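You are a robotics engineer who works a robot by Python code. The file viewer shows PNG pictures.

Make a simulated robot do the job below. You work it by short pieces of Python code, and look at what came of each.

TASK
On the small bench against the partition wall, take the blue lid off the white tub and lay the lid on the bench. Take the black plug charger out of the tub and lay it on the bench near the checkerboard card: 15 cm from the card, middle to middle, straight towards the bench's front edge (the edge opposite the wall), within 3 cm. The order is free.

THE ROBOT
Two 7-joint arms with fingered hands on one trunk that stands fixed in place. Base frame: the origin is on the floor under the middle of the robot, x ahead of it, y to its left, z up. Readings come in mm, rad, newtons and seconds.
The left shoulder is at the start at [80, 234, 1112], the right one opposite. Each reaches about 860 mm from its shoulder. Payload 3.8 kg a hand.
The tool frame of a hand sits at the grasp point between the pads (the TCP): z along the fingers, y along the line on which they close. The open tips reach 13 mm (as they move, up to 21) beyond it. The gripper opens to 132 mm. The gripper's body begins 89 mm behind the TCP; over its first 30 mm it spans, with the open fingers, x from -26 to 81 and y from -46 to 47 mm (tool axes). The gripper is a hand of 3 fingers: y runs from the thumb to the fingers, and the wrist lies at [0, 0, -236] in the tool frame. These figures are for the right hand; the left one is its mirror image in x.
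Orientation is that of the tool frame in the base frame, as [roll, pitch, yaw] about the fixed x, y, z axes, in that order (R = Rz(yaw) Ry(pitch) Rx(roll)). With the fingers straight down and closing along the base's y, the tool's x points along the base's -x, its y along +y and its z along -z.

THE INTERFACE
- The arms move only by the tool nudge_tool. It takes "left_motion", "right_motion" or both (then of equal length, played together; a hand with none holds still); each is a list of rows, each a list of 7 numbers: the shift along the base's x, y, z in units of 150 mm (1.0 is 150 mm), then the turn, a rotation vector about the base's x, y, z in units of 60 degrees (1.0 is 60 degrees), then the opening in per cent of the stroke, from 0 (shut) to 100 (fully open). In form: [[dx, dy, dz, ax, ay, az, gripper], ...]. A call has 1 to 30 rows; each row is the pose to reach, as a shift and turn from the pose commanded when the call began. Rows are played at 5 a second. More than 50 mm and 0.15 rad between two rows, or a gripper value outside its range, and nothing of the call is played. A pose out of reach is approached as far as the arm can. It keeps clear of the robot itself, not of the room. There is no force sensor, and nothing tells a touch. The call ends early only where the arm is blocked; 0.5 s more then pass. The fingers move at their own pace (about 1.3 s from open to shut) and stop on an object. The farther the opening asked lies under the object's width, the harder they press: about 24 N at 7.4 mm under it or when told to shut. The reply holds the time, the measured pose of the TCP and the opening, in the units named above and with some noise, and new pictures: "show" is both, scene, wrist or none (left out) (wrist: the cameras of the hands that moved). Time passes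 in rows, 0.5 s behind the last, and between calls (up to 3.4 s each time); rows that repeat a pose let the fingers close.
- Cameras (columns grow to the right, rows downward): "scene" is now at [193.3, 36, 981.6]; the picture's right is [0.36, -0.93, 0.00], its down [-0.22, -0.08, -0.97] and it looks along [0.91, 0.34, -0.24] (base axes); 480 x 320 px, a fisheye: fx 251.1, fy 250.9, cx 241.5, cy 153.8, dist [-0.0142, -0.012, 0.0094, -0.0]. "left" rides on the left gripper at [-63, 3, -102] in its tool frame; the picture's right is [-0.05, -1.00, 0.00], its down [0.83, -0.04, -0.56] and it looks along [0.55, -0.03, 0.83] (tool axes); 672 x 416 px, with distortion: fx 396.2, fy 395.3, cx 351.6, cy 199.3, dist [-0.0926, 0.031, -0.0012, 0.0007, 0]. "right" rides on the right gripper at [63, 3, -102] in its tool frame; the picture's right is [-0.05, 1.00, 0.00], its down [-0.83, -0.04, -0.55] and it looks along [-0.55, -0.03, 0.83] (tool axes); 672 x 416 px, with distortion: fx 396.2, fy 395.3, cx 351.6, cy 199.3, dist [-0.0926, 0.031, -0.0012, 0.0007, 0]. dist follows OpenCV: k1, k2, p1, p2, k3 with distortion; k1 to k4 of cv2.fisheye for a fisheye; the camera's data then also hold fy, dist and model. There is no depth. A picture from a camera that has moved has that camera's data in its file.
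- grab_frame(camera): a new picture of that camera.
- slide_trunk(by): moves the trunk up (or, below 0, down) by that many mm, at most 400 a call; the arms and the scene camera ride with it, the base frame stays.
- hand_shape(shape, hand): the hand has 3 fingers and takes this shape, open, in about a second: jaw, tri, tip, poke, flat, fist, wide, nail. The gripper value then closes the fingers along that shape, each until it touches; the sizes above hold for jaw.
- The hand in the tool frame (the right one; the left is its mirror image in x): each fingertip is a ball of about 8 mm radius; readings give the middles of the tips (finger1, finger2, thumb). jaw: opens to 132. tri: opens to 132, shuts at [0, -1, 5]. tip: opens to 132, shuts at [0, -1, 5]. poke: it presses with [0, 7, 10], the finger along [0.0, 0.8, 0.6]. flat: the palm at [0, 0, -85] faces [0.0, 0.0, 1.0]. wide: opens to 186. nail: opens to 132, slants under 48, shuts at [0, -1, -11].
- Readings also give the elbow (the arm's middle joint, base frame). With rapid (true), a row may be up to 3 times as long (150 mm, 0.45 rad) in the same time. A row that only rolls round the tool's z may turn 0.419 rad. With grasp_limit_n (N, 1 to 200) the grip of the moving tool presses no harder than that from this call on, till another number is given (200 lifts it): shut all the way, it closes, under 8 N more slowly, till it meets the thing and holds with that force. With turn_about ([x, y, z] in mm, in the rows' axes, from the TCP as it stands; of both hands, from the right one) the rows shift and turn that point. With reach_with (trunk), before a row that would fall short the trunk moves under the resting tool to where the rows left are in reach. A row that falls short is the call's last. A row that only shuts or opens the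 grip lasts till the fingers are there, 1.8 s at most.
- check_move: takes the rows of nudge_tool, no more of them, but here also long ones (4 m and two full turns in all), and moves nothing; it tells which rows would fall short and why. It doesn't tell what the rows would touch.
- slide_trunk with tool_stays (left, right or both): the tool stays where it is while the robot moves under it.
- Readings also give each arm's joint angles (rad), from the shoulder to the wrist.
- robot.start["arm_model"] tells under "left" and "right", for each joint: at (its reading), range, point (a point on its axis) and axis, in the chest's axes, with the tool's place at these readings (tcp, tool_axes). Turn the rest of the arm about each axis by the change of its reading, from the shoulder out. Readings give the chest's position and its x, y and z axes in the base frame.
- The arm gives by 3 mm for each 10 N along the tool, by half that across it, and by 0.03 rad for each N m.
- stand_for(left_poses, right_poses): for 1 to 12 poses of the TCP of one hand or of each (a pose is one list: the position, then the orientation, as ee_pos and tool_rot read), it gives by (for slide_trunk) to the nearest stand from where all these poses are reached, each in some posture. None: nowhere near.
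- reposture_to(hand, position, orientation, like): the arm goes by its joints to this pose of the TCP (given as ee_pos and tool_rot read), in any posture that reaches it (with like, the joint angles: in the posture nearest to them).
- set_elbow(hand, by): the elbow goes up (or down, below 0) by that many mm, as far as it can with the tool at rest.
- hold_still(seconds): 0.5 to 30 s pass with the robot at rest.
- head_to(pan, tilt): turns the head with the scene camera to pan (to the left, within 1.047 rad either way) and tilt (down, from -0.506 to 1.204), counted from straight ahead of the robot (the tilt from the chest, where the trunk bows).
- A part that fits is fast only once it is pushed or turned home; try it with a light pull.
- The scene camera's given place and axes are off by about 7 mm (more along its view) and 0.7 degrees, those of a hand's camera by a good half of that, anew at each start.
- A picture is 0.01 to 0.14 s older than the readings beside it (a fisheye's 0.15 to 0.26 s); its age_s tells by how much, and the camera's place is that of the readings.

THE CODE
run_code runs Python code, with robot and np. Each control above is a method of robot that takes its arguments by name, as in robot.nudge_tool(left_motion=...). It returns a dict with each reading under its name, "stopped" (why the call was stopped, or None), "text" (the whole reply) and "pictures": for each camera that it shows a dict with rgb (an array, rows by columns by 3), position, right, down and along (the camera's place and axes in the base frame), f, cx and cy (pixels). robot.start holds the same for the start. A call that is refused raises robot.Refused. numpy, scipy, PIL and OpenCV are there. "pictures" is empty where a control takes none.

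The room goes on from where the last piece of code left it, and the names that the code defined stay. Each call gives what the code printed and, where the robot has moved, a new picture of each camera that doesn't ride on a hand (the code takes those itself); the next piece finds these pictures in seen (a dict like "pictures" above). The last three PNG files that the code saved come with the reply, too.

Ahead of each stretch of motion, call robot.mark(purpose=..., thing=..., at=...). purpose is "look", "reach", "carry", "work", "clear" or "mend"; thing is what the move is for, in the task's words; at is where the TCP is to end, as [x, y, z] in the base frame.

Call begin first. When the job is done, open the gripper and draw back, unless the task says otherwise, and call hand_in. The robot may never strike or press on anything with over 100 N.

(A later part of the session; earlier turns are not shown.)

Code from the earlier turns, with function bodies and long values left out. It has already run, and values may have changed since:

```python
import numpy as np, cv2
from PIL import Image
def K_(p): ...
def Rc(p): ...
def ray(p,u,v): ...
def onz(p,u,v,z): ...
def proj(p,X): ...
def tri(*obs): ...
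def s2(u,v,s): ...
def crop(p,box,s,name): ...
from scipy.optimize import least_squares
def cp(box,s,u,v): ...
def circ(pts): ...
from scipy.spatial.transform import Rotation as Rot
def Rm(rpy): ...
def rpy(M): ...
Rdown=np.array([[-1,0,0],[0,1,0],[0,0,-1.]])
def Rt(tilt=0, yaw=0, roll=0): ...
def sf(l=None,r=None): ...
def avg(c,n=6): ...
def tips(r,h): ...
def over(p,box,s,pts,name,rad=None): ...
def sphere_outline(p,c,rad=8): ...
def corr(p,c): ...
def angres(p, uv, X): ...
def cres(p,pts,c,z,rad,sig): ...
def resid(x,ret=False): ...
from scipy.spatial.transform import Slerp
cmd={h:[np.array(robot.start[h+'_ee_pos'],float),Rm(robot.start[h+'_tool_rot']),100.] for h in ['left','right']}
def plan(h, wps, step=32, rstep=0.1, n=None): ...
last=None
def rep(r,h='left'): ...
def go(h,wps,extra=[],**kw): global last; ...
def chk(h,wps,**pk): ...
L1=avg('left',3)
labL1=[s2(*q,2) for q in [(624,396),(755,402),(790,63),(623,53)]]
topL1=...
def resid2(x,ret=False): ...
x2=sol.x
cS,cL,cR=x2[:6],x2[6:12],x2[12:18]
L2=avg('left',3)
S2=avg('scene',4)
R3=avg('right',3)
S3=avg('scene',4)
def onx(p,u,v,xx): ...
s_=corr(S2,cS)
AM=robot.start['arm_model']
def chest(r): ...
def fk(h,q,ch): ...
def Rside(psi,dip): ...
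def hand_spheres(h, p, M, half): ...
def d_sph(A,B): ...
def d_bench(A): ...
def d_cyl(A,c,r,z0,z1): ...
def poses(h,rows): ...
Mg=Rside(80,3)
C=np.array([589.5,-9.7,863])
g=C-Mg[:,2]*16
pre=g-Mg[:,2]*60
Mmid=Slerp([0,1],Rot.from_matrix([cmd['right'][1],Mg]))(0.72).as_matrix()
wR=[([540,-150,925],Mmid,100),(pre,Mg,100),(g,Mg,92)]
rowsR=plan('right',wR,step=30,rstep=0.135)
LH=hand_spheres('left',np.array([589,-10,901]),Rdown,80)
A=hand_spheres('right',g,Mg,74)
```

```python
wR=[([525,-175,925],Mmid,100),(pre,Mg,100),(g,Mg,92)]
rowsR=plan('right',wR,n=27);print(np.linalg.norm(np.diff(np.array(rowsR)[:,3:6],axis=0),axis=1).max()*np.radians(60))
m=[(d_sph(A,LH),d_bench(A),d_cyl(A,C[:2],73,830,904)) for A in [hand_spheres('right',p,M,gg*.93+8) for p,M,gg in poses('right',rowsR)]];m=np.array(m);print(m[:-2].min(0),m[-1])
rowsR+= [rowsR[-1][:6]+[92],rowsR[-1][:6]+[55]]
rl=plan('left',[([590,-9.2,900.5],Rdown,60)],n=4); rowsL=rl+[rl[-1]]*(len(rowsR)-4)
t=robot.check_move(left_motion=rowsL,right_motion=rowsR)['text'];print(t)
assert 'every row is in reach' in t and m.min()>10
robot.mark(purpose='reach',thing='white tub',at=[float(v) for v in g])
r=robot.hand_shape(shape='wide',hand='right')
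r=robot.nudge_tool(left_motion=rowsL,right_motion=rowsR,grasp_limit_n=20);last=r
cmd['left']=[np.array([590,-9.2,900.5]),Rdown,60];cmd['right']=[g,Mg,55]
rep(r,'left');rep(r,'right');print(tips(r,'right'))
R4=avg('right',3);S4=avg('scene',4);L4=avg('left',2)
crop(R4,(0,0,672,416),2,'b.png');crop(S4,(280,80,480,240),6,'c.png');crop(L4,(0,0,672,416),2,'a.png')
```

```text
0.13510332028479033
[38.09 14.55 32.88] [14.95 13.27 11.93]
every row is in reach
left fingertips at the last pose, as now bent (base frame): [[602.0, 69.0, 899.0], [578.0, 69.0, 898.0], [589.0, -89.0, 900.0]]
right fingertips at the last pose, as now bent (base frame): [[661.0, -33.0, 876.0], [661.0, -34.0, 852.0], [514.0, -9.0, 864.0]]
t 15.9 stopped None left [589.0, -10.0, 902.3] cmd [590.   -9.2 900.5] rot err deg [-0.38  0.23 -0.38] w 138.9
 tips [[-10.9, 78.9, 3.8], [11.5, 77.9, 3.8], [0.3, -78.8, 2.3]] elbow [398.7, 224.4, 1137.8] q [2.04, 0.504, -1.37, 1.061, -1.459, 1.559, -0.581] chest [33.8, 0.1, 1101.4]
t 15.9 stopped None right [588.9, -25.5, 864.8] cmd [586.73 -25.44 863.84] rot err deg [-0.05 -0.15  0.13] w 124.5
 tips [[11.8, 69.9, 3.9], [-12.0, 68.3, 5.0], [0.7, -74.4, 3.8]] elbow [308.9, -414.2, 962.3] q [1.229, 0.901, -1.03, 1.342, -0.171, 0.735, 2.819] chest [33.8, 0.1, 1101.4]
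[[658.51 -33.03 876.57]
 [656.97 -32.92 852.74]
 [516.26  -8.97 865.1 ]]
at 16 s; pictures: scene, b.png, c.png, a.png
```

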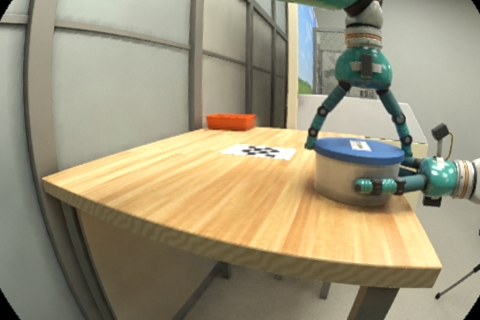

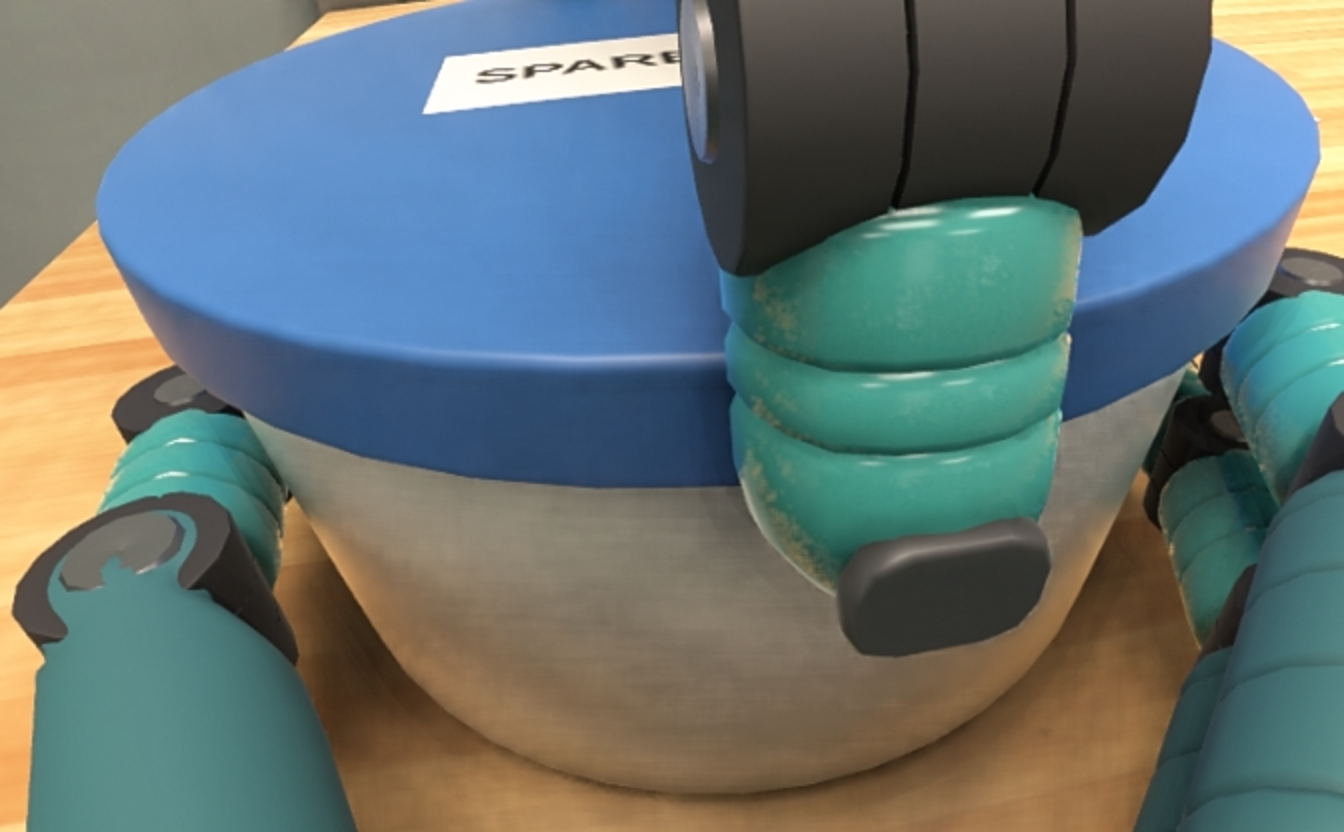

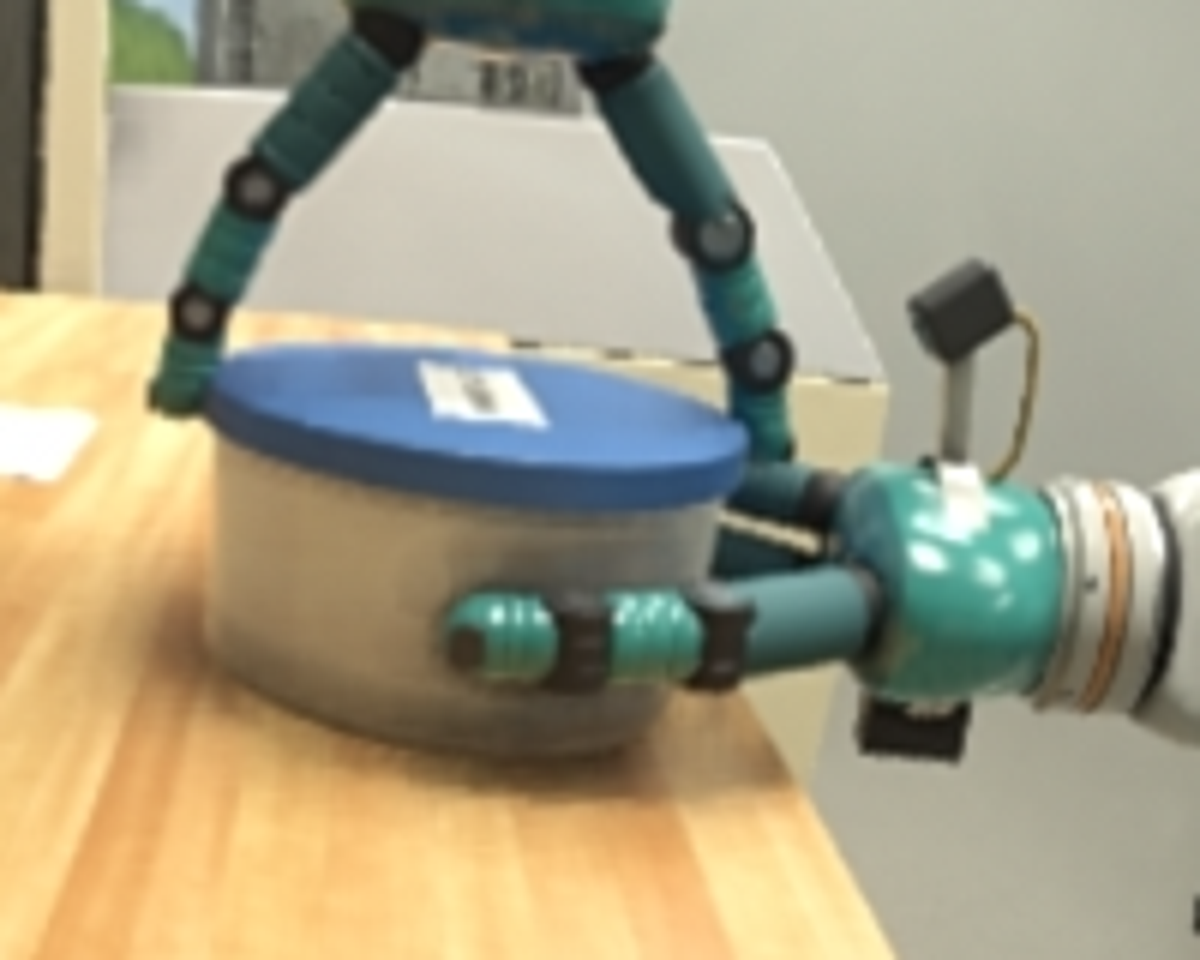

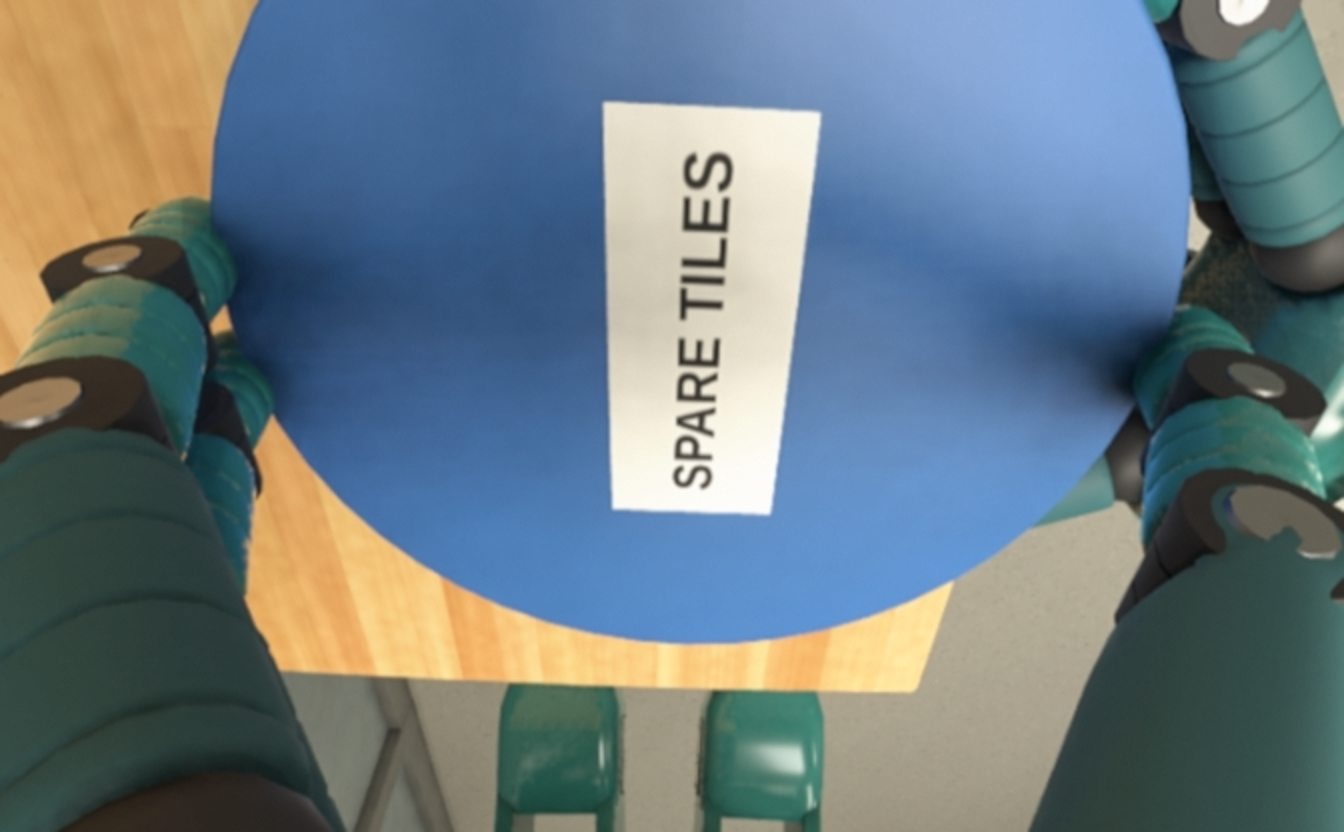

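```python
robot.mark(purpose='work',thing='blue lid',at=[590,-9.2,929])
r=go('left',[([590,-9.2,929],Rdown,60)],n=8); rep(r,'right')
R5=avg('right',3);S5=avg('scene',4)
crop(R5,(0,0,672,416),2,'b.png');crop(S5,(280,80,480,240),6,'c.png')
```

```text
t 18.0 stopped None left [589.6, -2.9, 928.5] cmd [590.   -9.2 929. ] rot err deg [0.49 0.06 0.55] w 103.6
 tips [[-12.5, 59.0, 6.8], [11.9, 58.7, 6.8], [-0.1, -41.5, 6.4]] elbow [401.8, 223.7, 1154.4] q [2.077, 0.515, -1.358, 1.047, -1.443, 1.607, -0.581] chest [33.3, 0.6, 1100.7]
t 18.0 stopped None right [589.0, -28.2, 872.3] cmd [586.73 -25.44 863.84] rot err deg [ 0.63 -0.29 -0.27] w 123.6
 tips [[11.8, 69.9, 3.9], [-12.0, 68.3, 5.0], [0.7, -74.4, 3.8]] elbow [307.0, -420.3, 966.6] q [1.223, 0.911, -1.018, 1.353, -0.161, 0.735, 2.819] chest [33.3, 0.6, 1100.7]
at 18 s; pictures: scene, b.png, c.png
```

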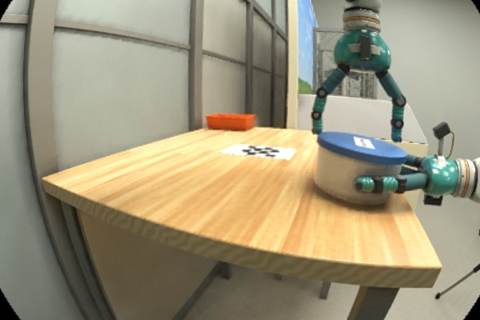

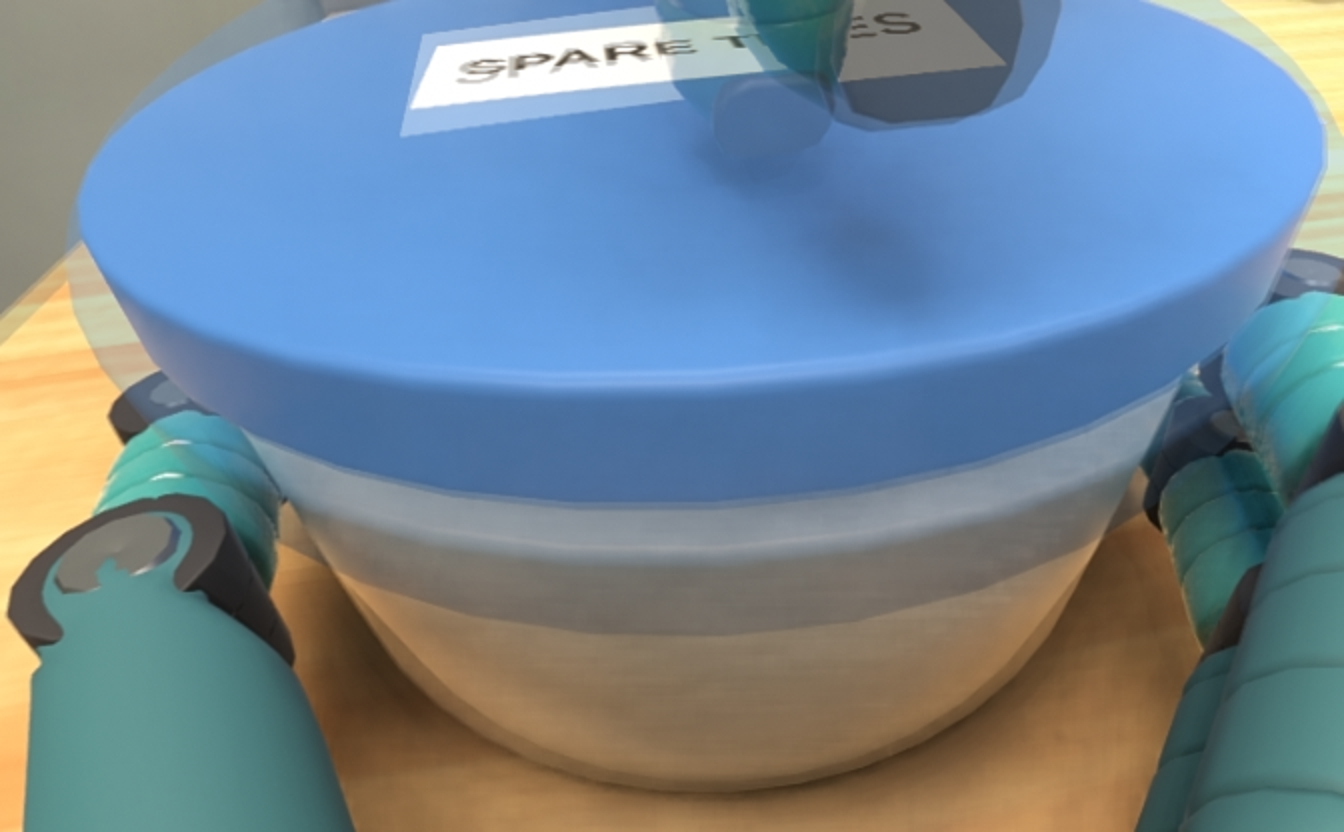

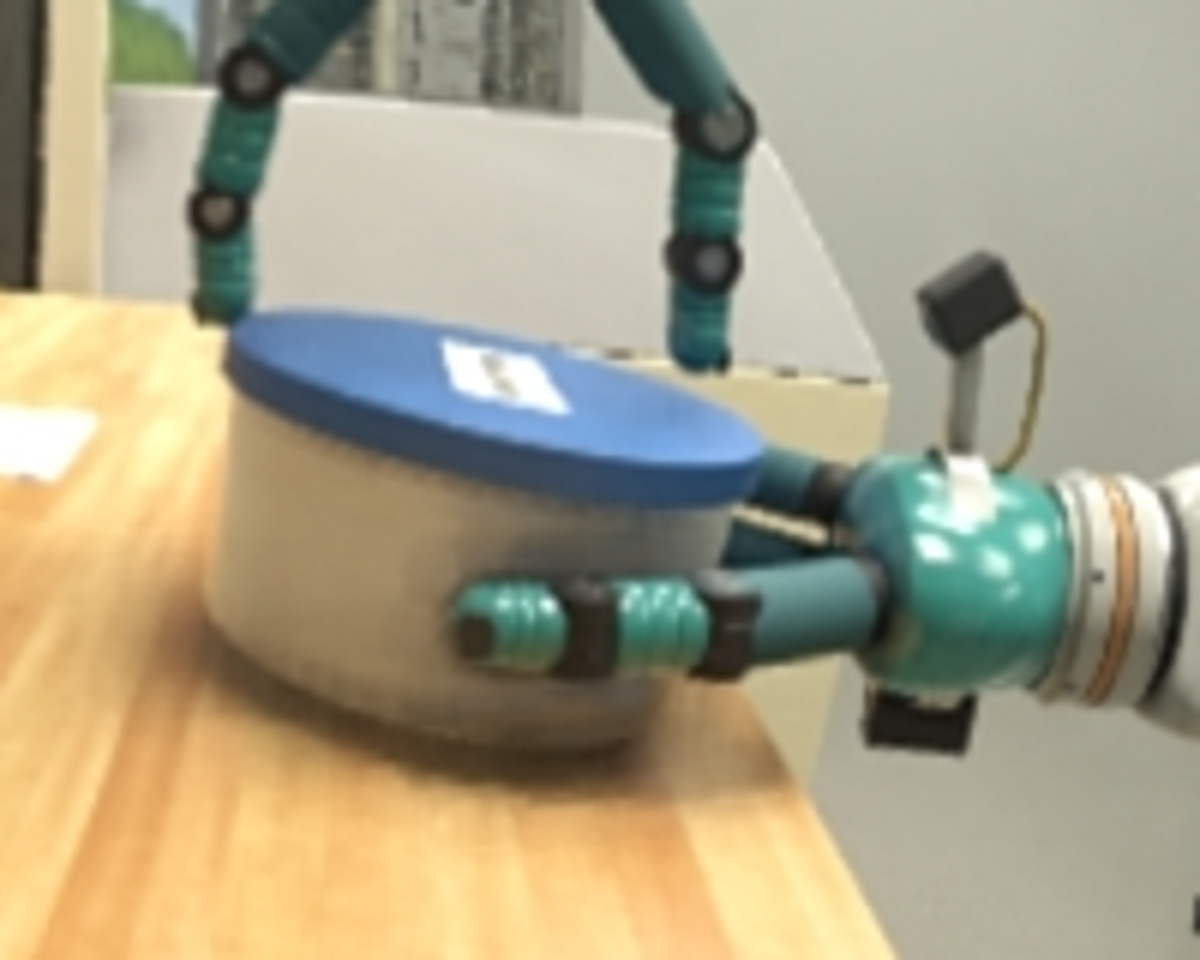

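```python
R6=avg('right',2);S6=avg('scene',4);L6=avg('left',2)
crop(R6,(0,0,672,416),2,'b.png');crop(S6,(280,80,480,240),6,'c.png');crop(L6,(0,0,672,416),2,'a.png')
print(R6['position'],L6['position'],R4['position'])
```

```text
[ 572.5 -122.5  933.3] [ 652.    -8.2 1032.9] [ 574.9 -123.8  933.7]
at 18 s; pictures: b.png, c.png, a.png
```

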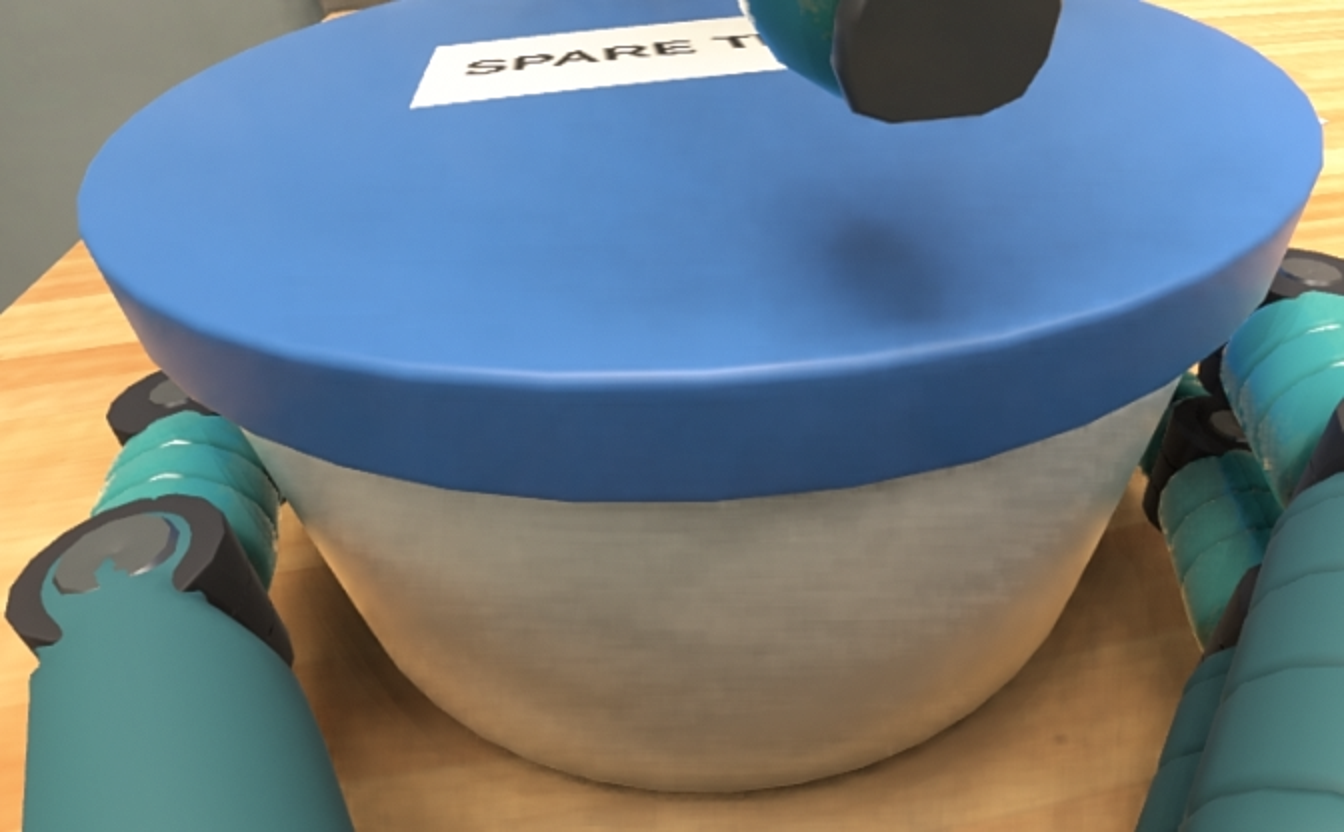

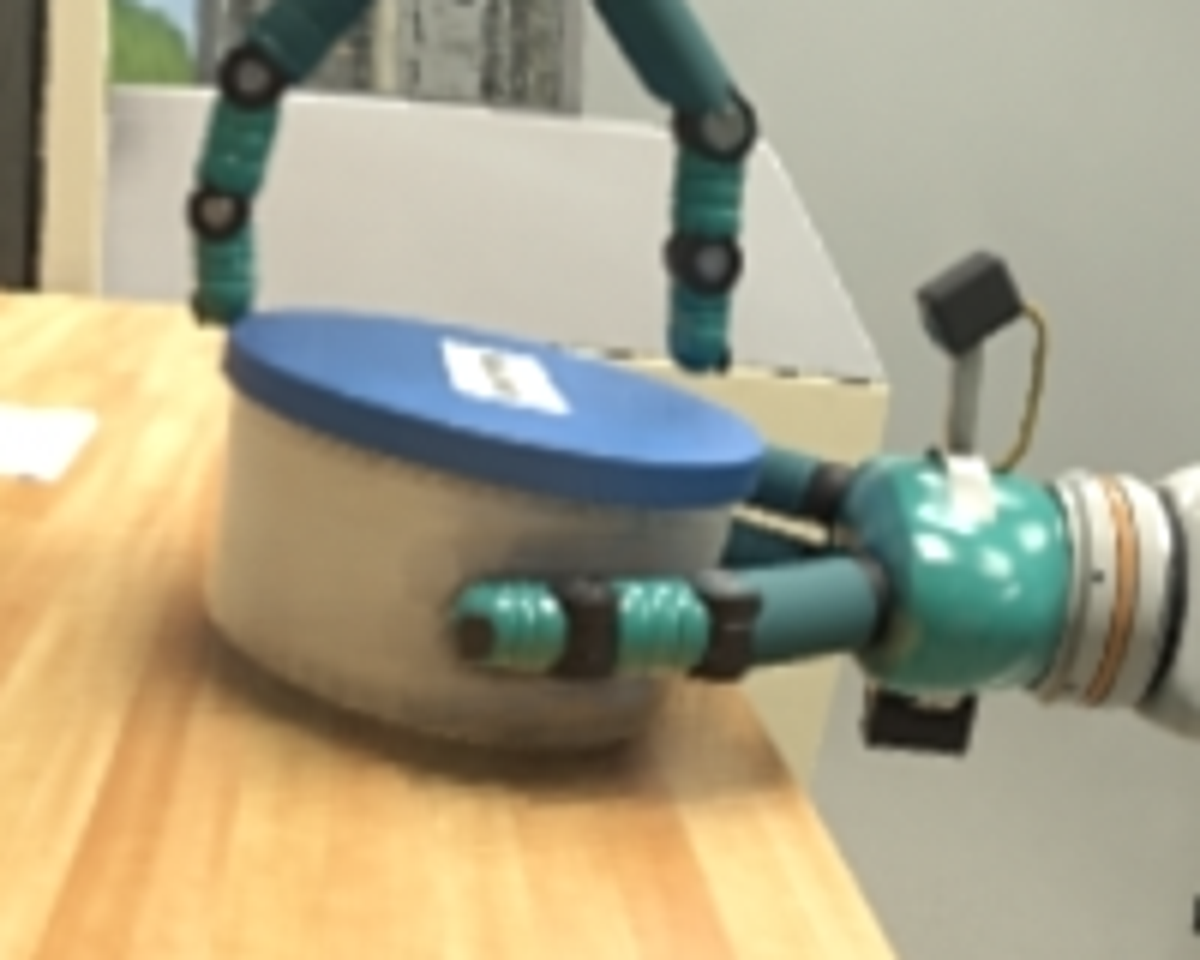

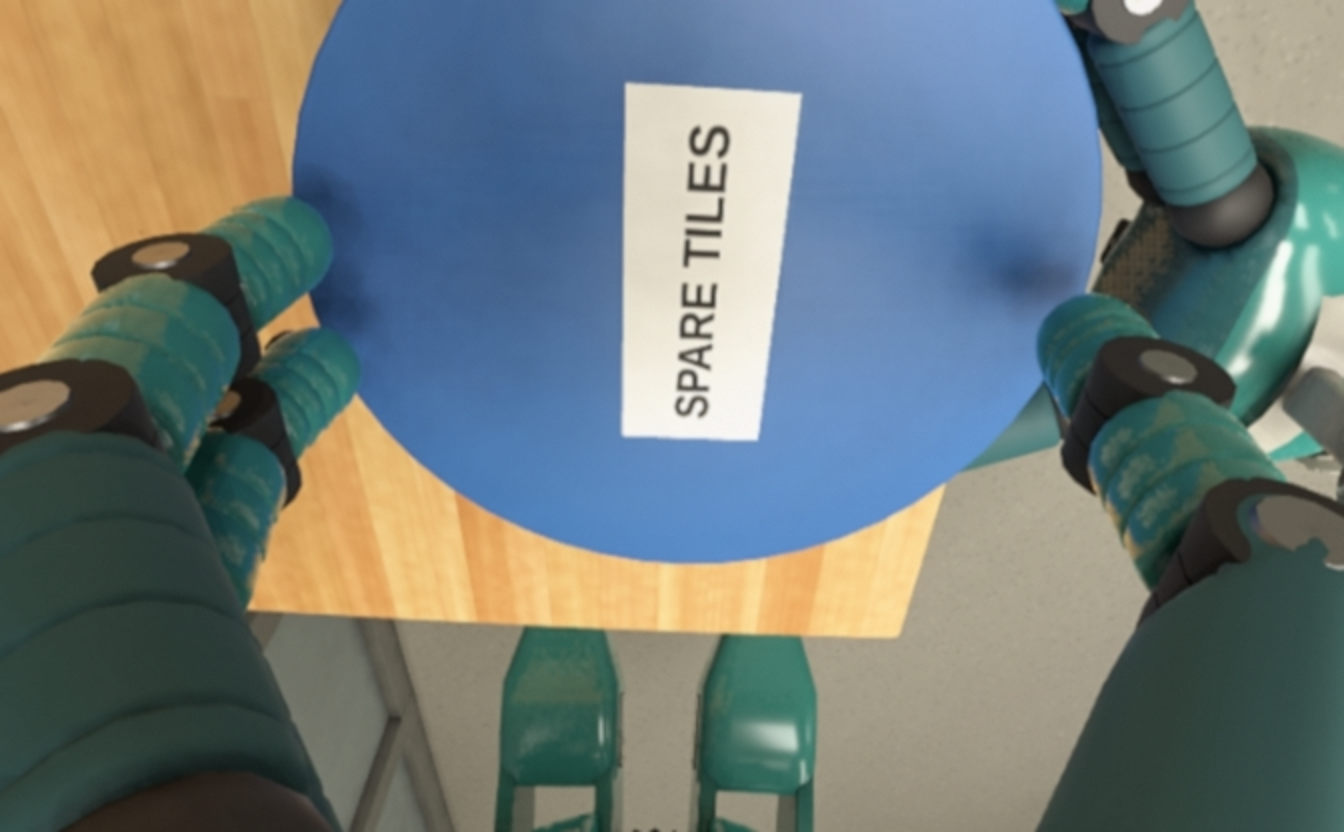

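```python
lab0=np.c_[x2[27:35].reshape(4,2),np.full(4,x2[24])]; c0=np.array([x2[22],x2[23],x2[24]]); print(lab0-c0)
def fitlid(p,lab,top,sig=1):
    def f(v):
        M=Rot.from_rotvec(np.radians(v[3:])).as_matrix();c=c0+v[:3]
        e=[angres(p,lab,c+(lab0-c0)@M.T)/.5]
        n=M[:,2];o=p['position']
        for q in top:
            d=ray(p,*q);X=o+d*((c-o)@n)/(d@n);e.append([(np.linalg.norm(X-c)-73)/.3])
        return np.concatenate(e)
    s=least_squares(f,np.zeros(6));return s.x,np.abs(s.fun).max()
print('L1',fitlid(corr(L1,cL),labL1,topL1))
print('L2',fitlid(corr(L2,cL),[s2(*q,2) for q in [(613,512),(774,518),(825,112),(604,101)]],[s2(*q,2) for q in [(256,0),(210,170),(437,576),(700,648),(950,589),(1197,190),(1150,0)]]))
print('L4',fitlid(corr(L4,cL),[s2(*q,2) for q in [(612,508),(771,514),(821,112),(603,101)]],[s2(*q,2) for q in [(260,0),(213,170),(441,577),(700,644),(954,580),(1189,190),(1142,0)]]))
print('L6',fitlid(corr(L6,cL),[s2(*q,2) for q in [(622,436),(758,440),(802,94),(626,82)]],[s2(*q,2) for q in [(340,0),(293,170),(455,491),(700,563),(945,484),(1101,190),(1057,0)]]))
a=np.hstack([R4['rgb'],R6['rgb']]);Image.fromarray(a).save('a.png')
S7=avg('scene',2);crop(S7,(280,80,480,240),4,'c.png');print(S7['age_s'])
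```

```text
[[-35.18  14.22   0.  ]
 [-35.2  -14.25   0.  ]
 [ 35.   -14.09   0.  ]
 [ 35.08  14.32   0.  ]]
L1 (array([ 0.09,  0.18, -0.2 ,  0.13, -0.34,  0.06]), np.float64(1.4802096389437245))
L2 (array([-0.8 , -0.98, -0.34, -0.4 , -0.26,  0.24]), np.float64(1.4852412215466302))
L4 (array([-0.19, -0.91,  0.3 ,  0.04, -0.16, -0.09]), np.float64(1.1658010493338224))
L6 (array([-3.07, -1.36,  2.63,  1.29, -0.57, -0.77]), np.float64(1.4241557773567024))
0.204
at 18 s; pictures: a.png, c.png
```

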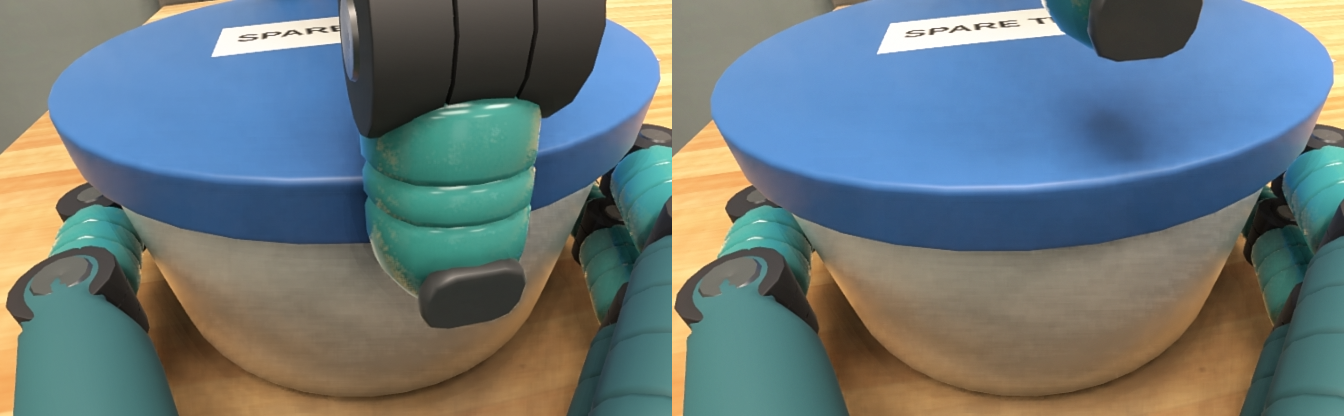

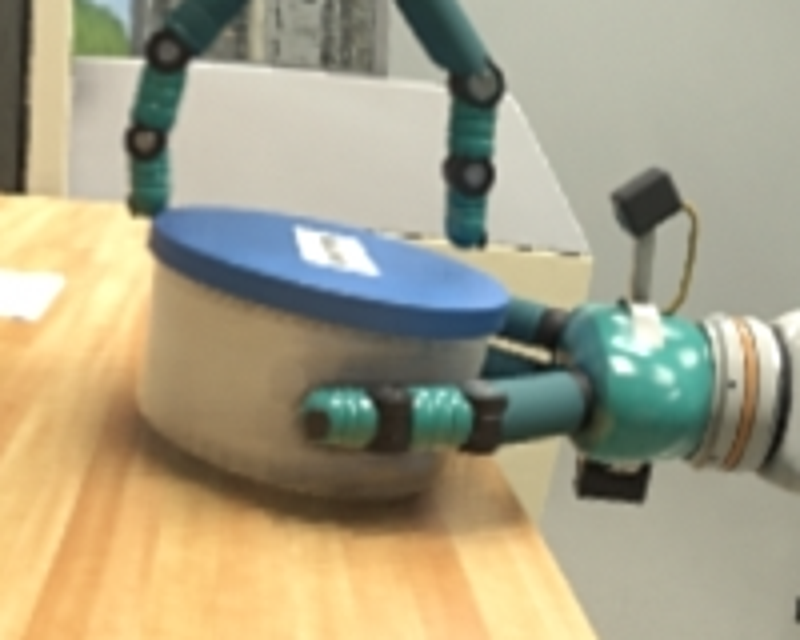

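```python
def go2(wl,wr,n,extraL=[],extraR=[],**kw):
    global last
    a=plan('left',wl,n=n);b=plan('right',wr,n=n)
    a+=[a[-1][:6]+[v] for v in extraL];b+=[b[-1][:6]+[v] for v in extraR]
    r=robot.nudge_tool(left_motion=a,right_motion=b,**kw);last=r
    cmd['left']=[np.array(wl[-1][0],float),wl[-1][1],a[-1][6]];cmd['right']=[np.array(wr[-1][0],float),wr[-1][1],b[-1][6]]
    rep(r,'left');rep(r,'right');return r
robot.mark(purpose='mend',thing='blue lid',at=[589,-10,898])
a=[[0,0,0,0,0,0,86]]
cmd['left'][2]=86
a+=plan('left',[([589,-10,898],Rdown,86)],n=5);a+=[a[-1][:6]+[86],a[-1][:6]+[60]]
g2=g+[0,0,-1.5]
b=[[0,0,0,0,0,0,55]]+plan('right',[(g2,Mg,55)],n=5);b+=[b[-1]]*2
r=robot.nudge_tool(left_motion=a,right_motion=b,grasp_limit_n=200);last=r
cmd['left']=[np.array([589,-10,898.]),Rdown,60];cmd['right']=[g2,Mg,55]
rep(r,'left');rep(r,'right');print(tips(r,'left'))
robot.grab_frame(camera='right')
R7=avg('right',2);S7=avg('scene',3);L7=avg('left',2)
crop(R7,(0,0,672,416),2,'b.png');crop(S7,(280,80,480,240),6,'c.png');crop(L7,(0,0,672,416),2,'a.png')
```

```text
t 21.6 stopped None left [588.3, -9.9, 898.9] cmd [589. -10. 898.] rot err deg [-0.03 -0.06  0.21] w 143.1
 tips [[-12.1, 78.9, 1.5], [12.3, 78.7, 1.7], [0.2, -78.5, 0.7]] elbow [404.2, 224.1, 1139.5] q [2.035, 0.499, -1.372, 1.063, -1.466, 1.555, -0.569] chest [32.8, -0.7, 1100.4]
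t 21.6 stopped None right [586.3, -25.7, 865.6] cmd [586.73 -25.44 862.34] rot err deg [-0.35 -0.26  0.25] w 123.3
 tips [[11.7, 69.8, 5.0], [-12.1, 67.1, 5.5], [-0.3, -76.1, 4.4]] elbow [308.8, -417.4, 962.9] q [1.225, 0.904, -1.031, 1.351, -0.173, 0.73, 2.815] chest [32.8, -0.7, 1100.4]
[[600.12  69.04 897.37]
 [575.72  68.75 897.14]
 [588.38 -88.4  898.25]]
at 22 s; pictures: scene, b.png, c.png, a.png
```

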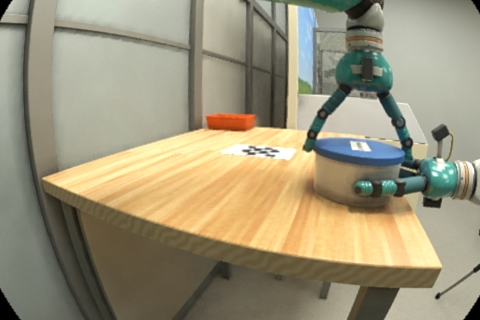

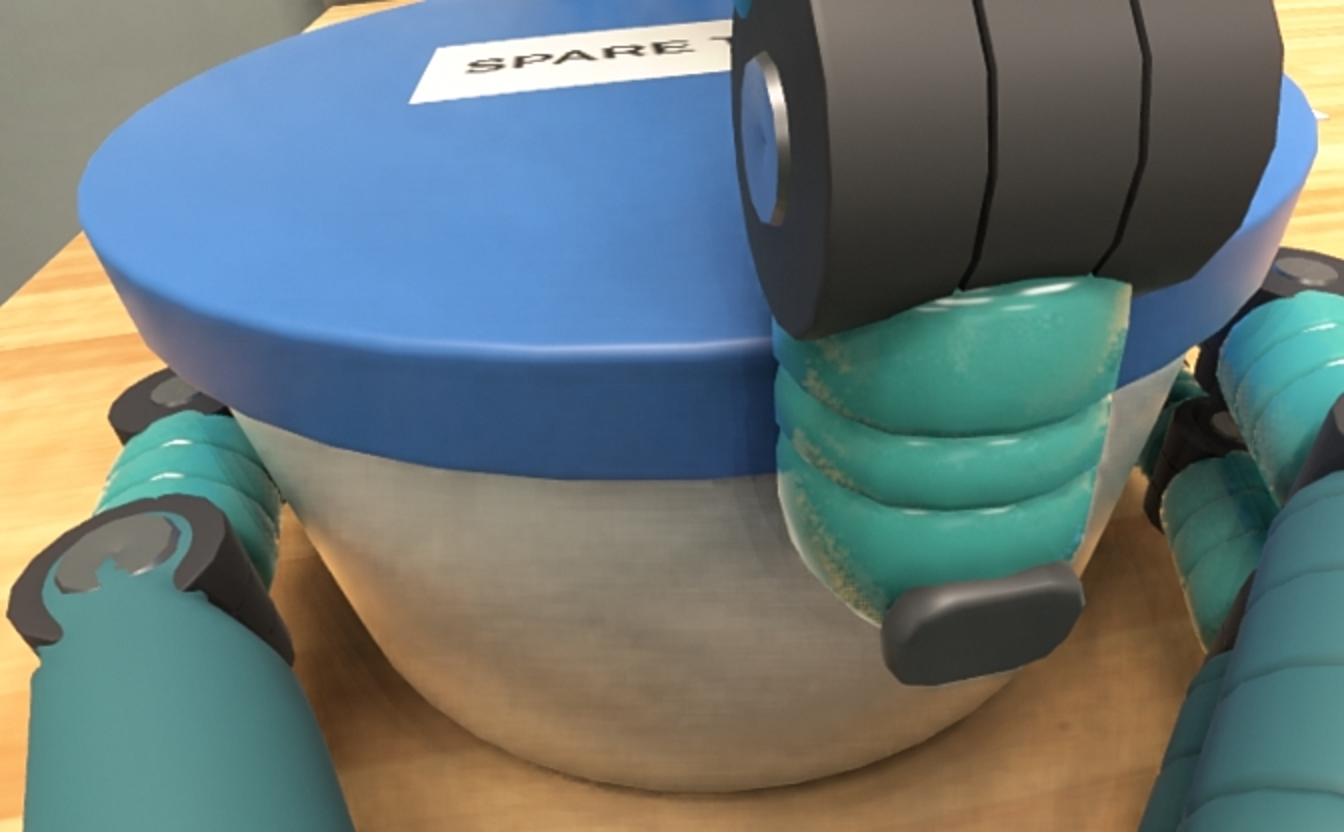

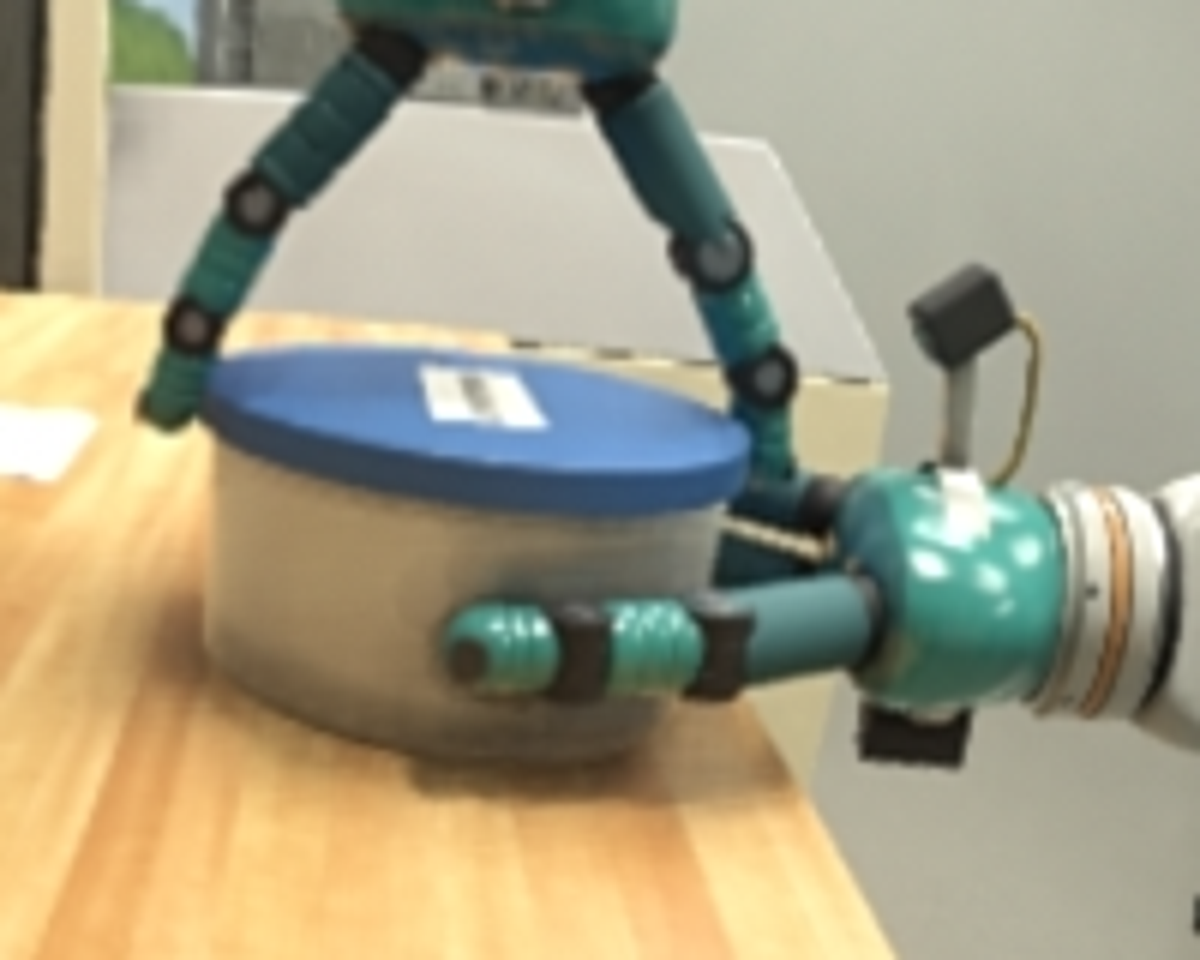

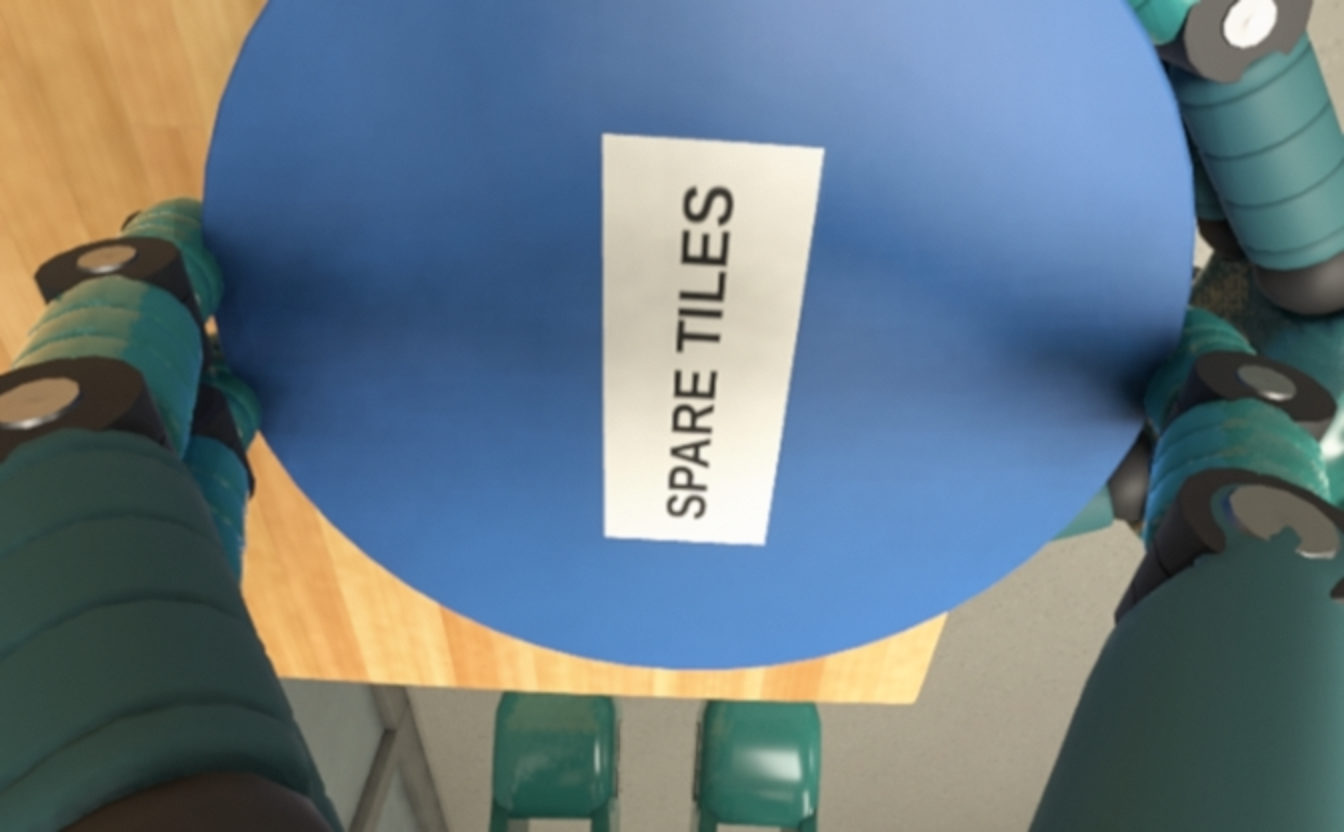

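```python
def rotabout(p,M,c,rv):
    Q=Rot.from_rotvec(np.radians(rv)).as_matrix();c=np.array(c,float);return c+Q@(np.array(p)-c),Q@M
pG=np.array([589,-10,898.]);piv=[589,62,900]
robot.mark(purpose='work',thing='blue lid',at=[589,-9,907])
p,M=rotabout(pG,Rdown,piv,[-7,0,0])
r=go('left',[(p,M,60)],n=5);rep(r,'right')
def look(n=2,sbox=(280,80,480,240)):
    global Rn,Sn,Ln
    robot.grab_frame(camera='right')
    Rn=avg('right',n);Sn=avg('scene',n+1);Ln=avg('left',n)
    crop(Rn,(0,0,672,416),2,'b.png');crop(Sn,sbox,6,'c.png');crop(Ln,(0,0,672,416),2,'a.png')
look()
```

```text
t 23.1 stopped None left [587.8, -11.1, 906.7] cmd [589.    -9.71 906.79] rot err deg [ 0.03 -0.17 -0.15] w 139.5
 tips [[-11.9, 79.6, 3.5], [12.3, 78.7, 1.7], [-0.9, -78.7, 2.3]] elbow [403.9, 255.6, 1137.0] q [1.998, 0.583, -1.316, 1.154, -1.438, 1.487, -0.571] chest [33.0, -1.0, 1100.4]
t 23.1 stopped None right [586.4, -26.0, 865.6] cmd [586.73 -25.44 862.34] rot err deg [-0.23 -0.25  0.19] w 123.2
 tips [[11.7, 67.9, 5.3], [-12.1, 67.1, 5.5], [-0.3, -76.1, 4.4]] elbow [308.8, -417.4, 962.9] q [1.223, 0.904, -1.031, 1.351, -0.173, 0.73, 2.815] chest [33.0, -1.0, 1100.4]
at 23 s; pictures: scene, b.png, c.png, a.png
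```

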